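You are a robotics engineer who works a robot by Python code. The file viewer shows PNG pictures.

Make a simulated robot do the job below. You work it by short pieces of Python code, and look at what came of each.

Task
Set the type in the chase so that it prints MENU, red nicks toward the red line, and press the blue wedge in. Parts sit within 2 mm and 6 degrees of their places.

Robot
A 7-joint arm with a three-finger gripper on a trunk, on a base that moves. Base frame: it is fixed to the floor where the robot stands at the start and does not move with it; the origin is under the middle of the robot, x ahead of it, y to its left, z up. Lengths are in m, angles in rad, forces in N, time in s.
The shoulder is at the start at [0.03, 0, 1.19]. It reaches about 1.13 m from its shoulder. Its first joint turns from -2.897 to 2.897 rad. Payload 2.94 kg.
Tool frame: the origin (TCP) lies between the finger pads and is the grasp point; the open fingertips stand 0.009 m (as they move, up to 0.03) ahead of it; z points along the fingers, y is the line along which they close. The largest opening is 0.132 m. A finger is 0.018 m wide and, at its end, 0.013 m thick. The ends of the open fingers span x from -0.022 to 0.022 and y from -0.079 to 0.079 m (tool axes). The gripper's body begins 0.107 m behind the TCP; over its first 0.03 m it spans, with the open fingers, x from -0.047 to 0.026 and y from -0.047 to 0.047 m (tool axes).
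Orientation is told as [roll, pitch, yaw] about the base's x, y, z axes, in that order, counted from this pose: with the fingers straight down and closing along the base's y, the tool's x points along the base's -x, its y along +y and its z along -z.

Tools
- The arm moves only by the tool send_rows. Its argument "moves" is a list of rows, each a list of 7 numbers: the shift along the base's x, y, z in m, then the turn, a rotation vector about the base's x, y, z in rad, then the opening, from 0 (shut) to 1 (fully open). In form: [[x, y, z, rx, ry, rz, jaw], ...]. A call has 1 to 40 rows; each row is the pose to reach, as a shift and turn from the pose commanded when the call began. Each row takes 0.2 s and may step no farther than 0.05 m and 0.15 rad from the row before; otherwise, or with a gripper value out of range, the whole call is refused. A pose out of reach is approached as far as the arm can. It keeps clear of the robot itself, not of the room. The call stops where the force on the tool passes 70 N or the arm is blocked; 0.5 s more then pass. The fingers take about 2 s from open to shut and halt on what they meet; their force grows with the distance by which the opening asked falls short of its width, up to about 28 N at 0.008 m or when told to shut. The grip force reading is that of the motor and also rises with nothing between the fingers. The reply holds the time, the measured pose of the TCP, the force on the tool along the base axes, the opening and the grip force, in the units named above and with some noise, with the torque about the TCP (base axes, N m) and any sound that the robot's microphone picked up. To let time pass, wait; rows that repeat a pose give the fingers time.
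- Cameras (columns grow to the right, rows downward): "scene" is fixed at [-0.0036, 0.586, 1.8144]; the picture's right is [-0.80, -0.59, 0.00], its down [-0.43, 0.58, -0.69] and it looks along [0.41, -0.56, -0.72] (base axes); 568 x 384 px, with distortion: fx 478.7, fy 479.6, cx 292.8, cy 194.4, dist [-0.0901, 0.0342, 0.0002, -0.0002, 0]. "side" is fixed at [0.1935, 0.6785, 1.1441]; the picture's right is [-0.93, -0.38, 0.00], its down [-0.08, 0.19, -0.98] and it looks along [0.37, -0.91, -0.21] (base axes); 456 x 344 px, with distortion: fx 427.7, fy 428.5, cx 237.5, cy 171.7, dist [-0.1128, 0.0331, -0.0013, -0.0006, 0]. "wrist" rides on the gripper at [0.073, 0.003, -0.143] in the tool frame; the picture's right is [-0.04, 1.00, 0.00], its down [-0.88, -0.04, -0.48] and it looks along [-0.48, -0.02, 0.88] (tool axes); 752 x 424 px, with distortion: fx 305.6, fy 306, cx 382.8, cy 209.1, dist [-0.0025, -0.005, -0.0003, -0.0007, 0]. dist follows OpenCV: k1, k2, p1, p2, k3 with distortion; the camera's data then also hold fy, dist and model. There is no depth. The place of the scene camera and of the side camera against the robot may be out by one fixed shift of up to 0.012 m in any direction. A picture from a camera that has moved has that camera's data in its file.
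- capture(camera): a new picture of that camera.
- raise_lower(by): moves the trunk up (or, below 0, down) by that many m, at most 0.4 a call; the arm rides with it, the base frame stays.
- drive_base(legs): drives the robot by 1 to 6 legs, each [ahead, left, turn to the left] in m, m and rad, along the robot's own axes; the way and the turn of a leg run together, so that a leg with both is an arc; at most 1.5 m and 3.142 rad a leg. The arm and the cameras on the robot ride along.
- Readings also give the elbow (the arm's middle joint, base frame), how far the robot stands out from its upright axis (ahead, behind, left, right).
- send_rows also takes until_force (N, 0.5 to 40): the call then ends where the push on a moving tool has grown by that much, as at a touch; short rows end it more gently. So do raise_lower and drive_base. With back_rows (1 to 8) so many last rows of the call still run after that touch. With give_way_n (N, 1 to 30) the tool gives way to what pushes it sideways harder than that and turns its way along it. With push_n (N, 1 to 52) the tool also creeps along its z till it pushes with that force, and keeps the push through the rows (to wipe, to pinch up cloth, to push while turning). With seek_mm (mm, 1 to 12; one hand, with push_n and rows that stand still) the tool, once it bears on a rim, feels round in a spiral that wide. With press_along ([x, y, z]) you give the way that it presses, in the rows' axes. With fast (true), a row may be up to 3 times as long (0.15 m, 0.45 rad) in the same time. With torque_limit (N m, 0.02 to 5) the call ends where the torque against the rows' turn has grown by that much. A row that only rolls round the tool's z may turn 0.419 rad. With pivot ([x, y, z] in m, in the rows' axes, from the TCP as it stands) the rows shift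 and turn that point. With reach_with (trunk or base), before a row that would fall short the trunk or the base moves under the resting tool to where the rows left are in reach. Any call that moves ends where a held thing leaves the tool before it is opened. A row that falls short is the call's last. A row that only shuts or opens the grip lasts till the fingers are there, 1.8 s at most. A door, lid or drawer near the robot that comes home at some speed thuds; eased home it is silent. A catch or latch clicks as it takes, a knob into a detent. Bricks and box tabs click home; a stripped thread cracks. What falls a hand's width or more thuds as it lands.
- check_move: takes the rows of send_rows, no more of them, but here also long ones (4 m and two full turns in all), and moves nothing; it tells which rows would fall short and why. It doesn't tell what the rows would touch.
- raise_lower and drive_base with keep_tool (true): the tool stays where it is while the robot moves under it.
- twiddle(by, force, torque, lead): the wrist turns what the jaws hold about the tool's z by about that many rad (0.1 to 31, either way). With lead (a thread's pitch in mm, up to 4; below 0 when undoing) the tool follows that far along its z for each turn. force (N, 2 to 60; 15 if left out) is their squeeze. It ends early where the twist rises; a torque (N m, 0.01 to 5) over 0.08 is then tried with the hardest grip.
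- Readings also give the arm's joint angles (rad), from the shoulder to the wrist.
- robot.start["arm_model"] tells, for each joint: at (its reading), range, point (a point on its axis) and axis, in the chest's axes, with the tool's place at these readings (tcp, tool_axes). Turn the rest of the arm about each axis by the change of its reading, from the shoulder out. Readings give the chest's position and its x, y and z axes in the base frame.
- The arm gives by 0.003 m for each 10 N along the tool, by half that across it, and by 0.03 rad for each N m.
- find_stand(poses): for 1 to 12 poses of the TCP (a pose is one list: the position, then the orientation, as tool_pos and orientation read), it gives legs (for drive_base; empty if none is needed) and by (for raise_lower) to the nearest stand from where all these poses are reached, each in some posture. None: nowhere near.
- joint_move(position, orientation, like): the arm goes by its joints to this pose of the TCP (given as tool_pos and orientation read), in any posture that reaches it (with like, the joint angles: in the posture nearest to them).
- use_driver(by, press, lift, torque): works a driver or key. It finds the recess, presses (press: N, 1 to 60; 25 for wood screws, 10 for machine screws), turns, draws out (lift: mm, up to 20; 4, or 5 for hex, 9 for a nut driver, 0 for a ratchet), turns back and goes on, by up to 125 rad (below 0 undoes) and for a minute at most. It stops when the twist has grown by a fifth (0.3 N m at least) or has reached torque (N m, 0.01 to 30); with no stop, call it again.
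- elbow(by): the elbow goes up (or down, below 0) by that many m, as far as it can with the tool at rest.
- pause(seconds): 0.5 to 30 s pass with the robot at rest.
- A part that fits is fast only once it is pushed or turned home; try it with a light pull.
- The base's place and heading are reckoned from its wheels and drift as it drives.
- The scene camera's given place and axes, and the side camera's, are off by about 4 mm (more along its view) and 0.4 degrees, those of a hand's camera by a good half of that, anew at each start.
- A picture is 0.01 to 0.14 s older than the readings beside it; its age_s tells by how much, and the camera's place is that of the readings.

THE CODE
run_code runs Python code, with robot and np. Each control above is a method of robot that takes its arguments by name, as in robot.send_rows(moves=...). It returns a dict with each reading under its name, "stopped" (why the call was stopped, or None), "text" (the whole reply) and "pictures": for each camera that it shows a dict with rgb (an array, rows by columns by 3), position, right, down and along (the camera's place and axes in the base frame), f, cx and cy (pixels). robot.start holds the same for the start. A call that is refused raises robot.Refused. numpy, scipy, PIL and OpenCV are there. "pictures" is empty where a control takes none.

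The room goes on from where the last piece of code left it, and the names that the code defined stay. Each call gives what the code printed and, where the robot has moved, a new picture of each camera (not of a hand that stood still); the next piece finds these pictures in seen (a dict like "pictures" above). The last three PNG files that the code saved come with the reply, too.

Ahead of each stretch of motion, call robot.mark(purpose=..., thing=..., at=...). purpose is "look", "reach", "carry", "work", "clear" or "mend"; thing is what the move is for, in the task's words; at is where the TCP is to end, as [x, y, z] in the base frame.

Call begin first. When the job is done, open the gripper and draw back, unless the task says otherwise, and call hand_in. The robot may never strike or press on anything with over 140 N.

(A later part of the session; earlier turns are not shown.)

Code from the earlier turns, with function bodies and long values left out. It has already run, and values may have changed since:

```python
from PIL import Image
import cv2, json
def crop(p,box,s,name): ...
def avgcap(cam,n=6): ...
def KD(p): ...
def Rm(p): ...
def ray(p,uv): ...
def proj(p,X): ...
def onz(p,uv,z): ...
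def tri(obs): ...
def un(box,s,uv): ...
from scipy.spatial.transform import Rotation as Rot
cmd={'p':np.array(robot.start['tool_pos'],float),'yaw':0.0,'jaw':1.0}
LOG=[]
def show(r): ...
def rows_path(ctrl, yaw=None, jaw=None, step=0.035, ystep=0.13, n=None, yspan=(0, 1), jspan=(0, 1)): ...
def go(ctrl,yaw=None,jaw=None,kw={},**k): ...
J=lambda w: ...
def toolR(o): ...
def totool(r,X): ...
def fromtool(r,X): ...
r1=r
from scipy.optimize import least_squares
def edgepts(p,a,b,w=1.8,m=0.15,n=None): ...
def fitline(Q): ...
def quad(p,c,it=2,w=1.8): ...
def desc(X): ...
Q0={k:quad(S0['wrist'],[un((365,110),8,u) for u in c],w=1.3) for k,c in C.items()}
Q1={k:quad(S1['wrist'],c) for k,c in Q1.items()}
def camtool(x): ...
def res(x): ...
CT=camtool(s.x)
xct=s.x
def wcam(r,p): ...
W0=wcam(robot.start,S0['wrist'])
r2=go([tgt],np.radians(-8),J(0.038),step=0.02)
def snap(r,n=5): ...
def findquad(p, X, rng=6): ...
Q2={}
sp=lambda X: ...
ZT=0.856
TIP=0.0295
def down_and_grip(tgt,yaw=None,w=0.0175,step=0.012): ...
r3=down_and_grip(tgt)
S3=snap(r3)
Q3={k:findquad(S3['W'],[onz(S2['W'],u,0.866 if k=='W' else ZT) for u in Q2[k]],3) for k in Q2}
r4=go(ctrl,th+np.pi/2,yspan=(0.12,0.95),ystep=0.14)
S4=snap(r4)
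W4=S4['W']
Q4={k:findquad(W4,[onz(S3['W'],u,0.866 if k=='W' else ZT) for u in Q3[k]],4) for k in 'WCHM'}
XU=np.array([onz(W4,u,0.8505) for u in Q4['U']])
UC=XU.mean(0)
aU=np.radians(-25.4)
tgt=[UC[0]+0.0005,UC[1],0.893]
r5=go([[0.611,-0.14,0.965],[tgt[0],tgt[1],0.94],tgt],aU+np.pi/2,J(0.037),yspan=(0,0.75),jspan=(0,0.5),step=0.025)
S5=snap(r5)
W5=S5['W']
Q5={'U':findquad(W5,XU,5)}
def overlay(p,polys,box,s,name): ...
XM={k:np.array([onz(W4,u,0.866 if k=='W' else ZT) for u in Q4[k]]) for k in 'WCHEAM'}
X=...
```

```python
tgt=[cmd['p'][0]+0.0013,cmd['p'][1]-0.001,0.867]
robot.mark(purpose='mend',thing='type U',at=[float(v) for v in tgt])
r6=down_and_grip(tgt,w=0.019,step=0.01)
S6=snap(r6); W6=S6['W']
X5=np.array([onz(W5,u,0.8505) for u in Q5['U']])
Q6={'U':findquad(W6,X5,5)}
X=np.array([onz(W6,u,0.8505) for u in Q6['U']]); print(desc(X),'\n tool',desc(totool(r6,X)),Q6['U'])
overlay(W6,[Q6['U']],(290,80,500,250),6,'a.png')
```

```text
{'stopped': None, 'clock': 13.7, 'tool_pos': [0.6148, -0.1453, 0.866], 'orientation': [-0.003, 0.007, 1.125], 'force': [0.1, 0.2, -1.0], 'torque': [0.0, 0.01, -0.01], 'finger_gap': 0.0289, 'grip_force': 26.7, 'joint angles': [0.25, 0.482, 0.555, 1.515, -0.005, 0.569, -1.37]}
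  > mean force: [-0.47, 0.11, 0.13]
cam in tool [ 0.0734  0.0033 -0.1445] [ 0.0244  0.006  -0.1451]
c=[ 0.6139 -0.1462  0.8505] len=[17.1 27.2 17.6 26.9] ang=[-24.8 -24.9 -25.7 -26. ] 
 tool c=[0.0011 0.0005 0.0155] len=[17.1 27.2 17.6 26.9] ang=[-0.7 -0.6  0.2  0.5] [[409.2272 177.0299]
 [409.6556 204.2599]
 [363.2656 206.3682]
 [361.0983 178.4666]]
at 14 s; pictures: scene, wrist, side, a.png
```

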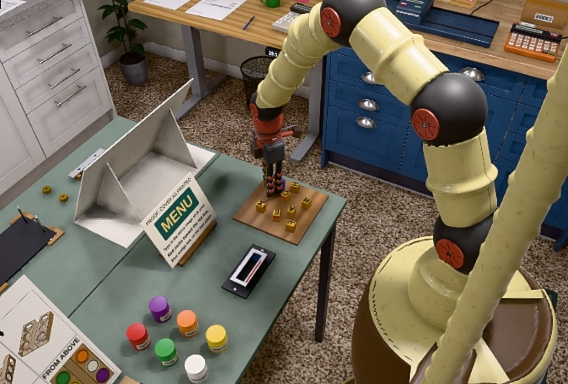

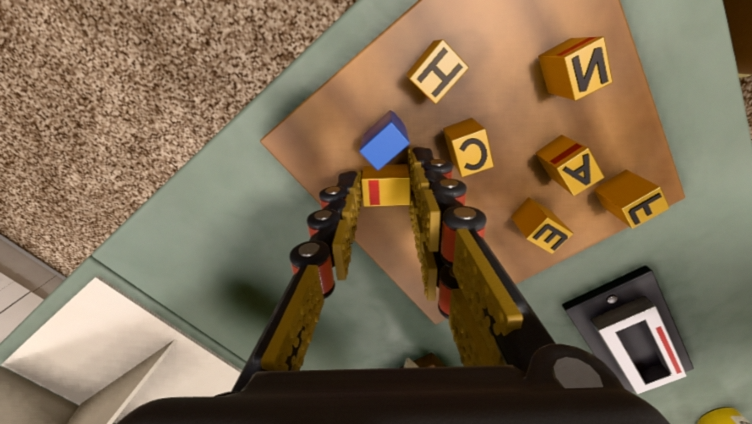

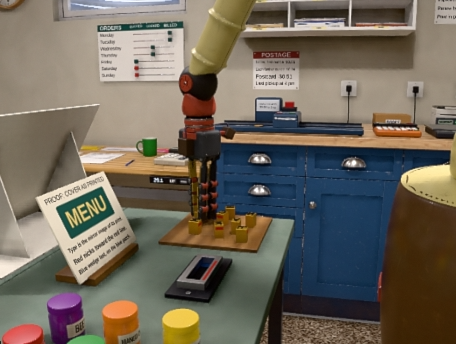

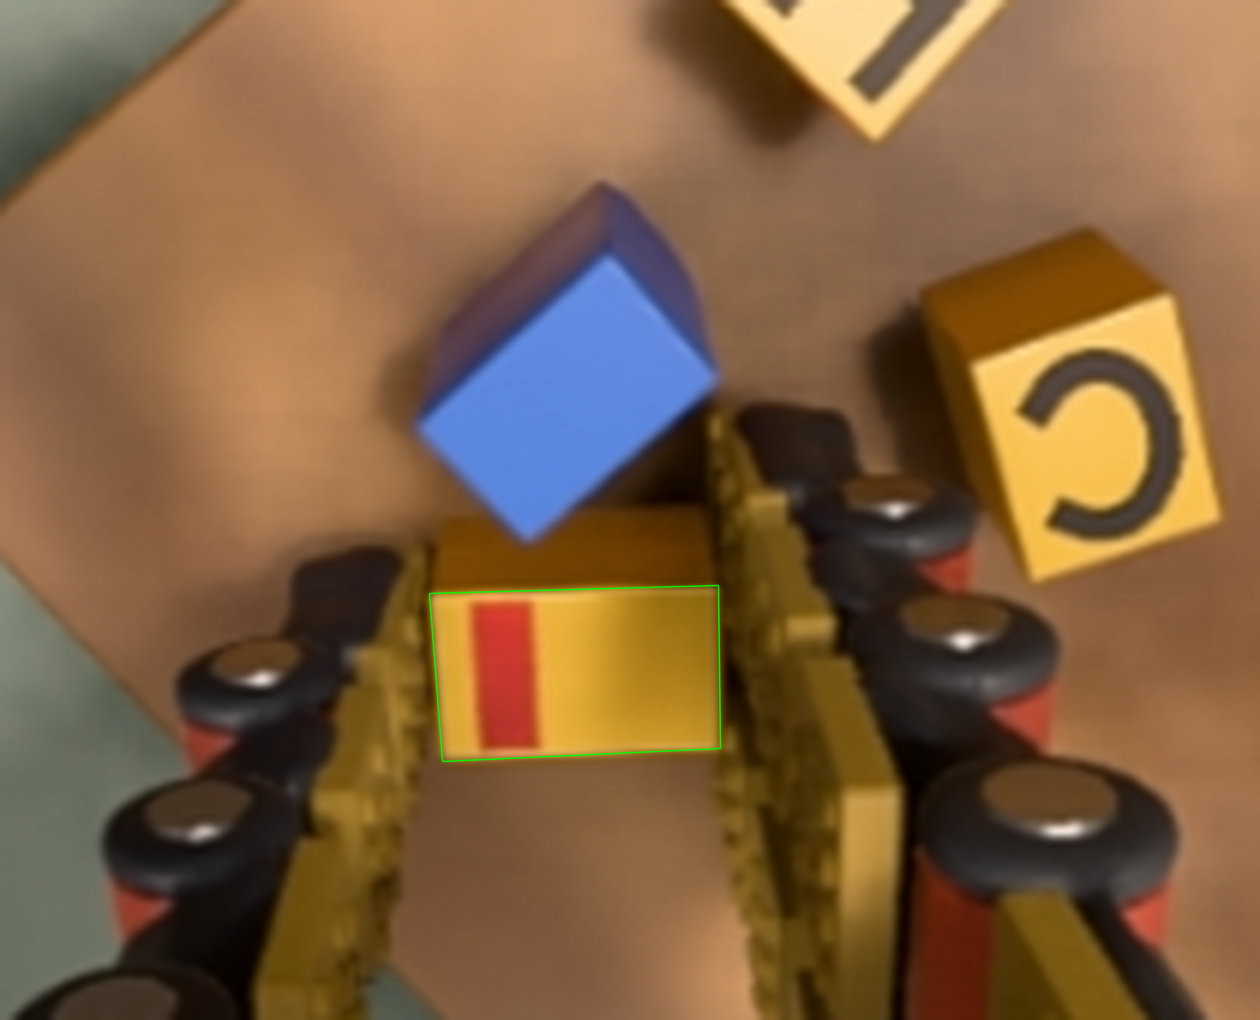

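```python
aU2=np.radians(-12)
tgt=[0.633,-0.1295,0.872]
robot.mark(purpose='mend',thing='type U',at=[0.633,-0.1295,0.867])
r7=go([[cmd['p'][0],cmd['p'][1]+0.002,0.880],[0.631,-0.130,0.880],tgt],aU2+np.pi/2,n=7,yspan=(0.2,1))
S7=snap(r7); W7=S7['W']
Q7={'U':quad(W7,Q6['U'])}; print(Q7['U']-Q6['U'])
overlay(W7,[Q6['U']],(290,80,500,250),6,'a.png')
```

```text
{'stopped': None, 'clock': 15.6, 'tool_pos': [0.6315, -0.1295, 0.8722], 'orientation': [-0.004, 0.001, 1.361], 'force': [-0.8, -0.2, -1.2], 'torque': [-0.03, -0.03, 0.0], 'finger_gap': 0.0289, 'grip_force': 27.2, 'joint angles': [0.218, 0.501, 0.539, 1.482, 0.005, 0.599, -1.583]}
cam in tool [ 0.0719  0.0018 -0.1421] [ 0.2082 -0.0847 -0.0025]
[[-0.7095  0.1658]
 [ 0.2986 -0.1181]
 [ 0.0998  0.1147]
 [-0.0054 -0.0484]]
at 16 s; pictures: scene, wrist, side, a.png
```

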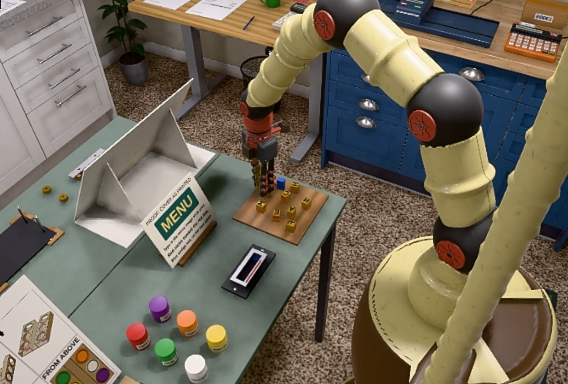

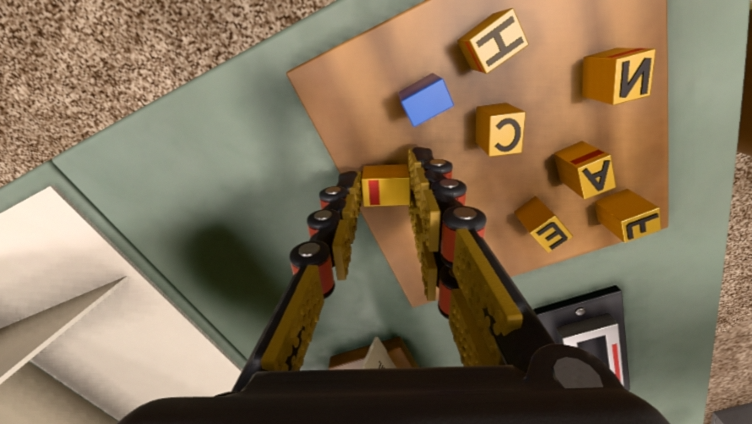

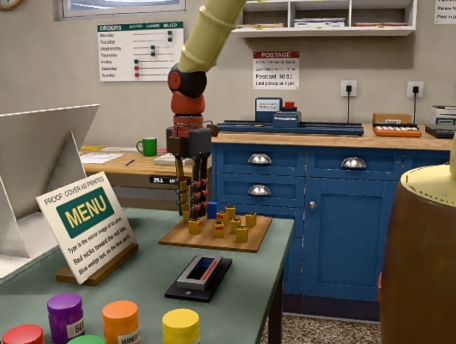

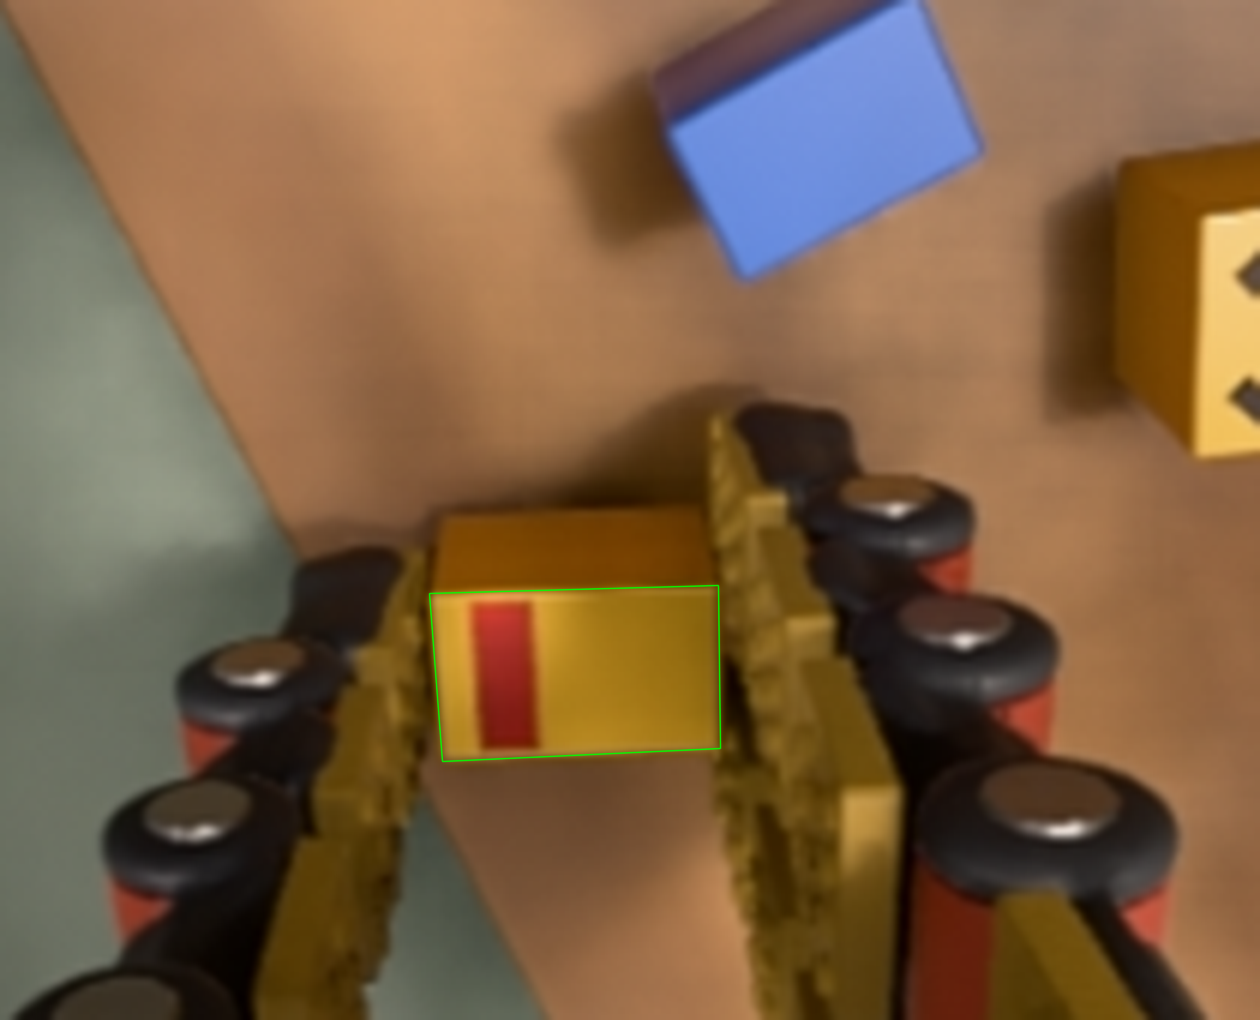

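```python
from scipy.spatial.transform import Slerp
cmd['pitch']=0.0
def RR(yaw,pitch): return Rot.from_euler('xyz',[0,pitch,yaw])
def tcp_of(tip,yaw,pitch): return np.array(tip)-toolR([0,pitch,yaw])[:,2]*TIP
def tip_of(p,yaw,pitch): return np.array(p)+toolR([0,pitch,yaw])[:,2]*TIP
ease=lambda u:(lambda v:0.35*v+0.65*(v*v*(3-2*v)))(np.clip(u,0,1))
def seg(start,ctrl,yaw=None,pitch=None,w=None,n=6,yspan=(0,1),pspan=(0,1),jspan=(0,1)):
    # poses: (fingertip centre, yaw, pitch, opening)
    t0,y0,p0,w0=start; yaw=y0 if yaw is None else yaw; pitch=p0 if pitch is None else pitch; w=w0 if w is None else w
    pts=np.array([t0]+[np.array(c,float) for c in ctrl]); t=np.linspace(0,1,400)[:,None]; B=[np.repeat(p[None],400,0) for p in pts]
    while len(B)>1: B=[(1-t)*B[i]+t*B[i+1] for i in range(len(B)-1)]
    B=B[0]; s=np.r_[0,np.cumsum(np.linalg.norm(np.diff(B,axis=0),axis=1))]; L=s[-1]; out=[]
    sp=lambda u,a:(u-a[0])/(a[1]-a[0])
    for i in range(1,n+1):
        u=i/n; p=np.array([np.interp(ease(u)*L,s,B[:,k]) for k in range(3)]) if L>1e-7 else pts[-1]
        out.append((p,y0+(yaw-y0)*ease(sp(u,yspan)),p0+(pitch-p0)*ease(sp(u,pspan)),w0+(w-w0)*np.clip(sp(u,jspan),0,1)))
    return out
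def now(): return (tip_of(cmd['p'],cmd['yaw'],cmd['pitch']),cmd['yaw'],cmd['pitch'],cmd['jaw']*0.1323)
def jawto(ps,w): return [(ps[0],ps[1],ps[2],w)]
def torows(poses):
    R0=RR(cmd['yaw'],cmd['pitch'])
    return [[*map(float,tcp_of(t,y,p)-cmd['p']),*map(float,(RR(y,p)*R0.inv()).as_rotvec()),float(np.clip(J(w),0,1))] for t,y,p,w in poses]
def run(poses,**kw):
    r=robot.send_rows(moves=torows(poses),**kw); LOG.append(r); t,y,p,w=poses[-1]
    cmd.update(p=tcp_of(t,y,p),yaw=y,pitch=p,jaw=J(w))
    if r['stopped']: cmd.update(p=np.array(r['tool_pos']),yaw=r['orientation'][2],pitch=r['orientation'][1])
    show(r); print('cmd',cmd); return r
def boxpts(a,b,d=0.002):
    return np.array(np.meshgrid(*[np.linspace(a[i],b[i],max(2,int(abs(b[i]-a[i])/d)+1)) for i in range(3)])).reshape(3,-1).T
def handpts(w):
    o=[]
    for xc,sg in ((0,-1),(0.013,1),(-0.013,1)):
        o+=[boxpts([xc-.009,sg*w/2,0.03],[xc+.009,sg*(w/2+.013),0.011],.003),boxpts([xc-.0105,sg*w/2,0.011],[xc+.0105,sg*(w/2+.0205),-0.06],.004)]
    o+=[boxpts([-.047,-.047,-.107],[.026,.047,-.18],.012),boxpts([.06,-.022,-.13],[.1,.026,-.17],.01)]
    return np.vstack(o)
def boxdist(Pt,X,zb=0.828):
    c=X.mean(0); u=X[1]-X[0]+X[2]-X[3]; a=np.linalg.norm(u)/4+.0004; u=u/np.linalg.norm(u); v=np.cross([0,0,1],u); b=abs((X[2]-X[1]+X[3]-X[0])@v)/4+.0004
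    d=Pt-c; q=np.stack([abs(d@u)-a,abs(d@v)-b,d[:,2]],1)
    return (np.linalg.norm(np.clip(q,0,None),axis=1)+np.clip(q.max(1),None,0)).min()
def clear(poses,objs):
    m={k:9 for k in objs}; m['board']=9
    for t,y,p,w in poses:
        Pt=handpts(w)@toolR([0,p,y]).T+tcp_of(t,y,p)
        for k,X in objs.items(): m[k]=min(m[k],boxdist(Pt,X))
        m['board']=min(m['board'],Pt[:,2].min()-0.828)
    return {k:round(float(v)*1000,1) for k,v in m.items()}
for k in 'WCHEAN':
    Q7[k]=findquad(W7,XM[k],6); X=np.array([onz(W7,u,XM[k][0,2]) for u in Q7[k]]); print(k,desc(X),(X.mean(0)-XM[k].mean(0))*1000)
XU2=np.array([onz(W7,u,0.855) for u in Q6['U']])-[0,0,.005]; print(desc(XU2))
es=np.array([np.cos(aU2),np.sin(aU2),0]); ez=np.array([0,0,1.]); en=np.cross(ez,es); al=np.radians(38)
foot=XU2.mean(0)-es*0.014; foot[2]=0.828
gt=foot+es*0.0192+ez*0.0154; ax=es*np.sin(al)+ez*np.cos(al)
p0=now(); A=seg(p0,[p0[0]-ez*0.005],n=3); A+=jawto(A[-1],0.038)
pre=gt+ax*0.024
B=seg(A[-1],[A[-1][0]+ez*0.035],n=3)
B+=seg(B[-1],[B[-1][0]+ez*0.01,pre+ax*0.04,pre],aU2,al,0.030,n=16,yspan=(0,0.95),jspan=(0.2,0.6))
print(clear(B,{**XM,'U':XU2})); print(robot.check_move(moves=torows(A+B))['text'])
Rs=[RR(y,p) for t,y,p,w in A+B]; print(max((Rs[i+1]*Rs[i].inv()).magnitude() for i in range(len(Rs)-1)), np.linalg.norm(np.diff(np.array(torows(A+B))[:,3:6],axis=0),axis=1).max())
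print('grip',clear(seg(B[-1],[gt]),{**XM,'U':XU2}))
for yy in (-0.128,-0.130,-0.132):
    st=np.array([0.636,yy,0.828])-es*(0.0154-0.011)+ez*0.0192
    print(yy,clear([(st,aU2,al-np.pi/2,0.026)],XM))
print(robot.check_move(moves=torows([B[-1],(gt,aU2,al,0.03),(st+ez*.015,aU2,0,0.03),(st,aU2,al-np.pi/2,0.026)]))['text'])
print('board corners',onz(W7,(287,73),0.828),onz(W7,(413,306),0.828))
```

```text
W c=[ 0.5999 -0.174   0.866 ] len=[13.3 20.  13.4 20.9] ang=[14.1 14.1 17.8 13.8] [ 0.0889 -1.4362  0.    ]
C c=[ 0.562  -0.1467  0.856 ] len=[21.2 17.1 21.5 17.4] ang=[-7.7 -6.7 -7.1 -7.6] [ 0.261  -1.6407  0.    ]
H c=[ 0.5625 -0.1907  0.856 ] len=[17.  21.1 17.1 21.1] ang=[21.1 21.1 21.  20.9] [ 0.3444 -1.7089  0.    ]
E c=[ 0.5391 -0.077   0.856 ] len=[20.9 17.1 21.1 17.3] ang=[30.7 32.  31.3 31.1] [ 0.405  -1.5532  0.    ]
A c=[ 0.5144 -0.1096  0.856 ] len=[21.6 17.5 21.4 17.3] ang=[12.7 11.6 12.1 12.3] [ 0.089  -1.5063  0.    ]
N c=[ 0.5008 -0.1596  0.856 ] len=[21.  17.4 20.9 17.3] ang=[0.9 0.7 0.6 0.9] [ 1.4658 -1.0192  0.    ]
c=[ 0.6311 -0.1297  0.85  ] len=[17.3 27.5 17.8 27.2] ang=[-11.3 -11.4 -12.3 -12.5]
{'W': 14.5, 'C': 20.8, 'H': 39.5, 'E': 51.4, 'A': 69.0, 'M': 18.0, 'N': 81.6, 'F': 104.9, 'U': 3.1, 'board': 19.0}
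every row is in reach
0.14728725086543829 0.14737504652978844
grip {'W': 15.8, 'C': 53.2, 'H': 57.5, 'E': 75.1, 'A': 96.6, 'M': 26.8, 'N': 114.5, 'F': 129.6, 'U': 5.8, 'board': 1.5}
-0.128 {'W': 6.4, 'C': 16.7, 'H': 31.3, 'E': 23.5, 'A': 40.5, 'M': 0.2, 'N': 54.7, 'F': 20.3, 'board': 1.6}
-0.13 {'W': 4.4, 'C': 16.8, 'H': 29.6, 'E': 23.8, 'A': 40.2, 'M': 2.2, 'N': 54.4, 'F': 20.5, 'board': 1.6}
-0.132 {'W': 2.5, 'C': 17.0, 'H': 28.1, 'E': 24.0, 'A': 39.9, 'M': 3.8, 'N': 53.2, 'F': 20.8, 'board': 1.6}
every row is in reach
board corners [ 0.6698 -0.2025  0.828 ] [ 0.6378 -0.0094  0.828 ]
at 16 s; pictures: scene, wrist, side
```

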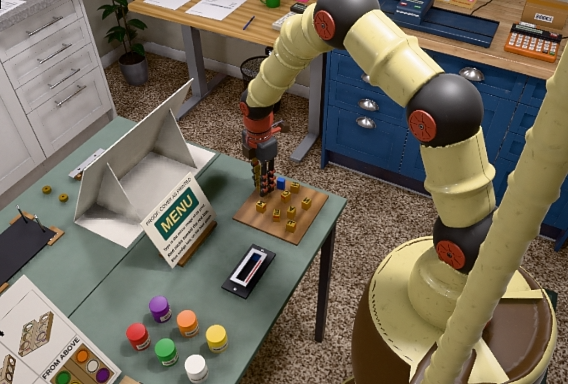

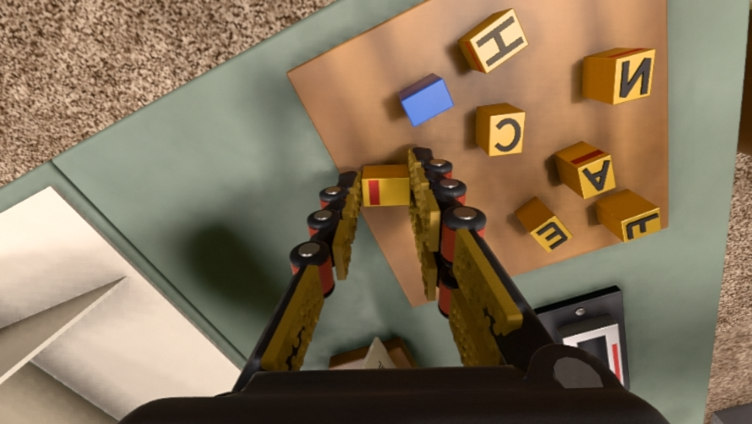

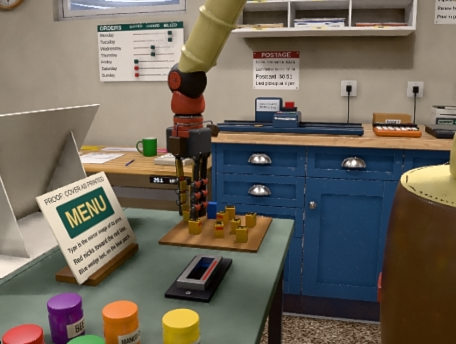

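```python
sh=es*0.006
XU2=XU2+sh; foot=XU2.mean(0)-es*0.014; foot[2]=0.828
gt=foot+es*0.0192+ez*0.0135; pre=gt+ax*0.024
p0=now(); A=seg(p0,[p0[0]+sh,p0[0]+sh-ez*0.0052],n=4); A+=jawto(A[-1],0.038)
robot.mark(purpose='mend',thing='type U',at=[float(v) for v in tcp_of(gt,aU2,al)])
B=seg(A[-1],[A[-1][0]+ez*0.05,A[-1][0]+ez*0.05,pre+ax*0.04,pre],aU2,al,0.031,n=22,yspan=(0.25,0.98),pspan=(0.25,0.95),jspan=(0.4,0.7))
print(clear(B,{**XM,'U':XU2}), np.linalg.norm(np.diff(np.array(torows(A+B))[:,3:6],axis=0),axis=1).max())
r8=run(A+B)
S8=snap(r8); W8=S8['W']
Q8={'U':findquad(W8,XU2,7)}
X=np.array([onz(W8,u,0.850) for u in Q8['U']]); print(desc(X),(X.mean(0)-XU2.mean(0))*1000)
overlay(W8,[Q8['U']]+[proj(W8,XM[k]) for k in 'WCM'],(270,0,530,240),5,'a.png')
crop(S8['side'],(120,160,260,260),9,'b.png')
```

```text
{'W': 14.3, 'C': 24.3, 'H': 40.7, 'E': 56.4, 'A': 74.3, 'M': 16.8, 'N': 86.8, 'F': 110.4, 'U': 3.0, 'board': 10.5} 0.14153522218579556
{'stopped': None, 'clock': 21.7, 'tool_pos': [0.6746, -0.1389, 0.8833], 'orientation': [-0.002, 0.668, -0.211], 'force': [0.3, -0.7, 0.6], 'torque': [0.0, 0.0, -0.01], 'finger_gap': 0.0305, 'grip_force': 0.1, 'joint angles': [0.218, 1.143, 0.197, 0.785, -0.003, 1.665, -0.007]}
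cmd {'p': array([ 0.6743, -0.1389,  0.8837]), 'yaw': np.float64(-0.20943951023931962), 'jaw': np.float64(0.23431594860166288), 'pitch': np.float64(0.6632251157578453)}
cam in tool [ 0.0723  0.0038 -0.1439] [-0.0206 -0.093  -0.054 ]
c=[ 0.6392 -0.1303  0.85  ] len=[16.7 27.4 17.7 26.6] ang=[-10.8 -10.7 -13.3 -12.7] [2.2413 0.6495 0.    ]
at 22 s; pictures: scene, wrist, side, a.png, b.png
```

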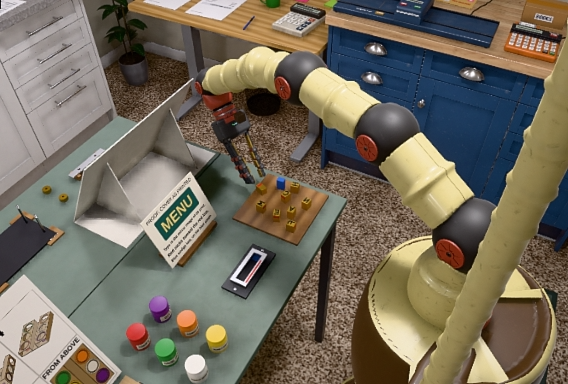

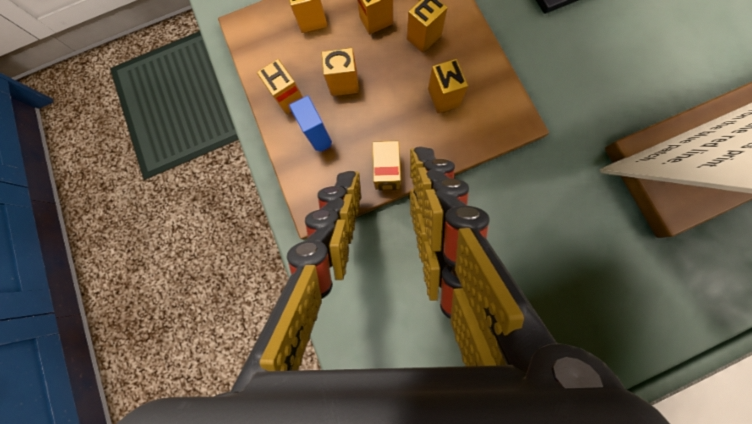

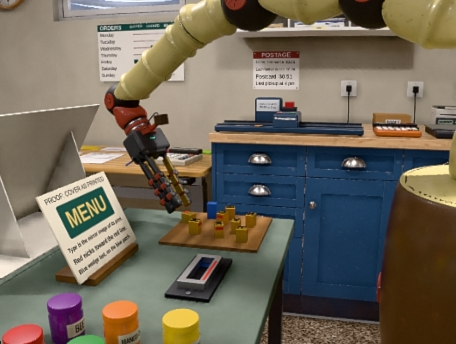

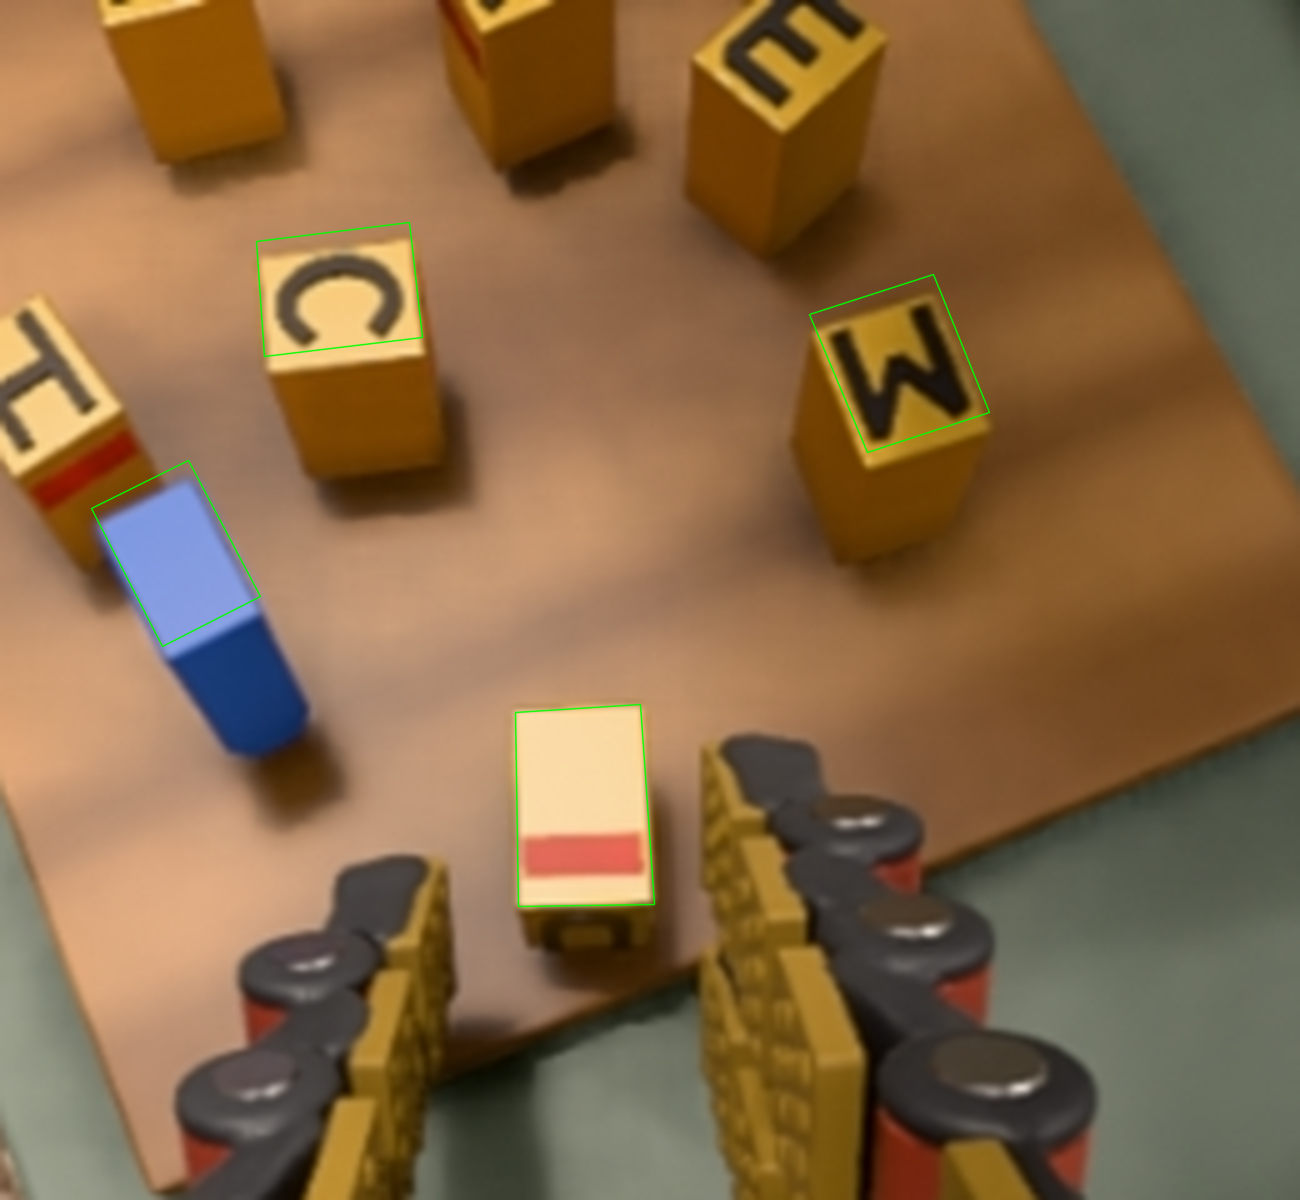

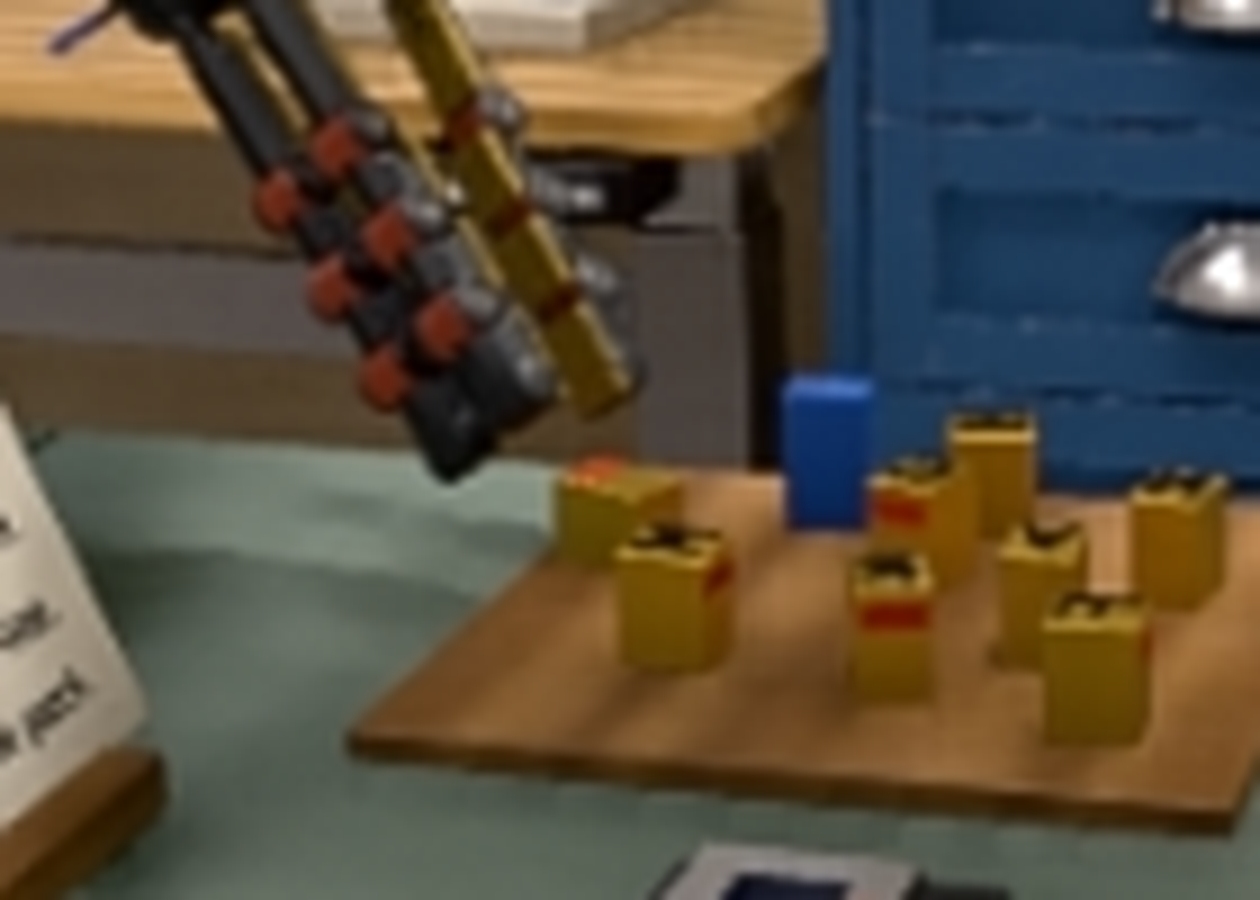

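```python
for k in 'WCHM': Q8[k]=findquad(W8,XM[k],6)
for k in 'WCHEAN': Q6[k]=findquad(W6,XM[k],6)
def ren(Q,m): return {m.get(k,k):v for k,v in Q.items() if m.get(k,k)}
Q4['out']=quad(W4,[un((495,25),7,u) for u in [(472,261),(1289,476),(1072,828),(302,645)]])
Q4['in']=quad(W4,[un((495,25),7,u) for u in [(506,378),(1160,545),(1051,731),(413,579)]])
VIEWS=[(robot.start,ren(Q0,{'M':'M0','U':'U0'})),(r1,ren(Q1,{'M':'M0','U':'U0'})),(r2,ren(Q2,{'M':'M0','U':'U0'})),(r3,ren(Q3,{'M':'M0','U':None})),(r4,ren(Q4,{'U':'L1'})),(r5,ren(Q5,{'U':'L1'})),(r6,ren(Q6,{'U':None})),(r7,ren(Q7,{'U':None})),(r8,ren(Q8,{'U':'L2'}))]
kind=lambda k:k if k in('W','in','out') else 'L' if k[0]=='L' else 'T'
DIM={'T':[.0212,.0172,.856],'L':[.0272,.0172,.850],'W':[.0208,.0134,.866],'in':[.0885,.0232,.838],'out':[.1085,.0445,.838]}
def camof(r,d,ct):
    R=Rot.from_rotvec(d[3:]).as_matrix()@toolR(r['orientation']); q={k:ct[k] for k in ('f','fy','cx','cy','dist')}
    q['position']=np.array(r['tool_pos'])+d[:3]+R@ct['position']
    for k in ('right','down','along'): q[k]=R@ct[k]
    return q
def BA():
    objs={}
    for r,Q in VIEWS:
        for k,q in Q.items():
            if k not in objs:
                X=np.array([onz(camof(r,np.zeros(6),CT),u,DIM[kind(k)][2]) for u in q]); d=X[1]-X[0];e=X[2]-X[1]
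                if np.linalg.norm(e)>np.linalg.norm(d): d=e
                a=np.arctan2(d[1],d[0]); u=np.array([np.cos(a),np.sin(a),0]);v=np.cross(ez,u); c=X.mean(0)
                objs[k]=(c[:2],a,np.sign((X-c)@u),np.sign((X-c)@v))
    ks=list(objs); kd=list(DIM)
    x0=np.r_[xct,np.ravel([DIM[k] for k in kd]),np.ravel([[*objs[k][0],objs[k][1]] for k in ks]),np.zeros(6*len(VIEWS))]
    def unp(x):
        D=dict(zip(kd,x[10:25].reshape(-1,3))); O=x[25:25+3*len(ks)].reshape(-1,3); M={}
        for k,o in zip(ks,O):
            a,b,z=D[kind(k)]; u=np.array([np.cos(o[2]),np.sin(o[2]),0]);v=np.array([-u[1],u[0],0])
            M[k]=np.array([o[0],o[1],z])+np.outer(objs[k][2],u)*a/2+np.outer(objs[k][3],v)*b/2
        return D,M,x[25+3*len(ks):].reshape(-1,6)
    def f(x):
        D,M,V=unp(x); ct=camtool(x[:10]); o=[res(x[:10])]
        for (r,Q),d in zip(VIEWS,V):
            o+=[(proj(camof(r,d,ct),np.vstack([M[k] for k in Q]))-np.vstack(list(Q.values()))).ravel()/0.25,d[:3]/.0008,d[3:]/.003]
        return np.concatenate(o)
    s=least_squares(f,x0,x_scale=1e-3,loss='soft_l1',f_scale=2,max_nfev=15); print('rms',np.sqrt(np.mean(s.fun**2)))
    return (s.x[:10],)+unp(s.x)
xc2,D2,M2,V2=BA(); print(xc2); print({k:v*1000 for k,v in D2.items()}); print(np.round(V2*1000,1))
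for k,X in M2.items(): print(k,desc(X))
```

```text
rms 0.9050382675326992
[ 0.0026 -0.0002 -0.0002  0.0035  0.0015  0.0023 -0.0005  0.0295  0.0001  0.0002]
{'T': array([ 21.5108,  17.5244, 853.3253]), 'L': array([ 27.6445,  17.7134, 847.4599]), 'W': array([ 21.0755,  13.5746, 863.6335]), 'in': array([ 88.6303,  23.3503, 837.5587]), 'out': array([108.2451,  44.431 , 837.9473])}
[[ 0.4  0.3 -0.   1.2  1.2  0.5]
 [-0.2  0.4  0.1 -1.2  1.1  1.2]
 [-0.7  0.1 -0.2 -0.7 -0.4  0.4]
 [-0.5 -0.6 -0.4 -1.   0.6  0.9]
 [ 0.2  0.1  0.2  0.5  1.2 -1.5]
 [ 0.2  0.9 -0.3 -0.3 -0.1 -0.9]
 [-0.3 -0.7  0.7  0.6 -0.  -2.2]
 [ 0.8 -0.1 -0.5  0.6  0.3 -1.7]
 [ 0.1 -0.3  0.5 -1.4 -1.2  0.9]]
N c=[ 0.4998 -0.1587  0.8533] len=[21.5 17.5 21.5 17.5] ang=[0.6 0.6 0.6 0.6]
E c=[ 0.539  -0.0752  0.8533] len=[21.5 17.5 21.5 17.5] ang=[30.8 30.8 30.8 30.8]
M0 c=[ 0.5926 -0.076   0.8533] len=[17.5 21.5 17.5 21.5] ang=[-1.8 -1.8 -1.8 -1.8]
U0 c=[ 0.6307 -0.1458  0.8533] len=[21.5 17.5 21.5 17.5] ang=[-7.8 -7.8 -7.8 -7.8]
W c=[ 0.6003 -0.1738  0.8636] len=[13.6 21.1 13.6 21.1] ang=[13.9 13.9 13.9 13.9]
A c=[ 0.5139 -0.1081  0.8533] len=[21.5 17.5 21.5 17.5] ang=[12.1 12.1 12.1 12.1]
F c=[ 0.485  -0.0679  0.8533] len=[17.5 21.5 17.5 21.5] ang=[12. 12. 12. 12.]
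C c=[ 0.562  -0.1459  0.8533] len=[21.5 17.5 21.5 17.5] ang=[-7.6 -7.6 -7.6 -7.6]
H c=[ 0.5623 -0.1904  0.8533] len=[17.5 21.5 17.5 21.5] ang=[20.8 20.8 20.8 20.8]
out c=[0.492  0.0973 0.8379] len=[108.2  44.4 108.2  44.4] ang=[9.2 9.2 9.2 9.2]
in c=[0.4921 0.0976 0.8376] len=[88.6 23.4 88.6 23.4] ang=[9.1 9.1 9.1 9.1]
M c=[ 0.5927 -0.0746  0.8533] len=[17.5 21.5 17.5 21.5] ang=[4.1 4.1 4.1 4.1]
L1 c=[ 0.614  -0.1452  0.8475] len=[17.7 27.6 17.7 27.6] ang=[-25.6 -25.6 -25.6 -25.6]
L2 c=[ 0.6383 -0.1306  0.8475] len=[17.7 27.6 17.7 27.6] ang=[-11.3 -11.3 -11.3 -11.3]
at 22 s; pictures: none, as the robot has not moved
```

```python
xct=xc2; CT=camtool(xct); ZT=0.8533; ZB=0.8253
for k in DIM: DIM[k]=list(D2[k])
XM={k:M2[k] for k in 'WCHEAMNF'}; XU2=M2['L2']
aU2=np.radians(-11.5); es=np.array([np.cos(aU2),np.sin(aU2),0]); en=np.cross(ez,es)
foot=XU2.mean(0)-es*0.014; foot[2]=ZB
gt=foot+es*0.0195+ez*0.0130-[0.0004,-0.0003,0]
W8=camof(r8,V2[8],CT); e=[onz(W8,un((270,0),5,u),ZB) for u in [(480,1062),(1280,715)]]; print([((q-foot)@es,(q-foot)@en) for q in e])
robot.mark(purpose='mend',thing='type U',at=[float(v) for v in tcp_of(gt,aU2,al)])
A=seg(now(),[gt],aU2,n=5); A+=jawto(A[-1],0.009)*2
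r9=run(A)
S9=snap(r9); W9=S9['W']
Q9={k:findquad(W9,X,4) for k,X in {**{k:XM[k] for k in 'WCHM'},'U':XU2}.items()}
X=np.array([onz(W9,u,0.8475) for u in Q9['U']]); print(desc(X),(X.mean(0)-XU2.mean(0))*1000)
overlay(W9,[Q9['U']]+[proj(W9,XM[k]) for k in 'WCM'],(290,60,500,240),6,'a.png')
crop(S9['side'],(140,170,260,260),10,'b.png')
```

```text
[(np.float64(0.04431716578365376), np.float64(-0.01649377044041382)), (np.float64(-0.002191498401895904), np.float64(0.10382262055693016))]
{'stopped': None, 'clock': 24.1, 'tool_pos': [0.6614, -0.1349, 0.8615], 'orientation': [-0.006, 0.665, -0.208], 'force': [1.6, 1.3, 0.5], 'torque': [0.06, -0.09, 0.01], 'finger_gap': 0.0179, 'grip_force': 23.4, 'joint angles': [0.213, 1.122, 0.236, 0.831, -0.009, 1.599, -0.009]}
  > mean force: [2.53, 1.57, 1.29]
cmd {'p': array([ 0.6611, -0.135 ,  0.8615]), 'yaw': np.float64(-0.2007128639793479), 'jaw': 0.06802721088435373, 'pitch': np.float64(0.6632251157578453)}
cam in tool [ 0.0716  0.0045 -0.1429] [-0.1353 -0.1174 -0.0293]
c=[ 0.637  -0.1301  0.8475] len=[17.4 27.5 17.8 27.8] ang=[-13.  -11.3 -12.  -12.2] [-1.2485  0.5119  0.0401]
at 24 s; pictures: scene, wrist, side, a.png, b.png
```

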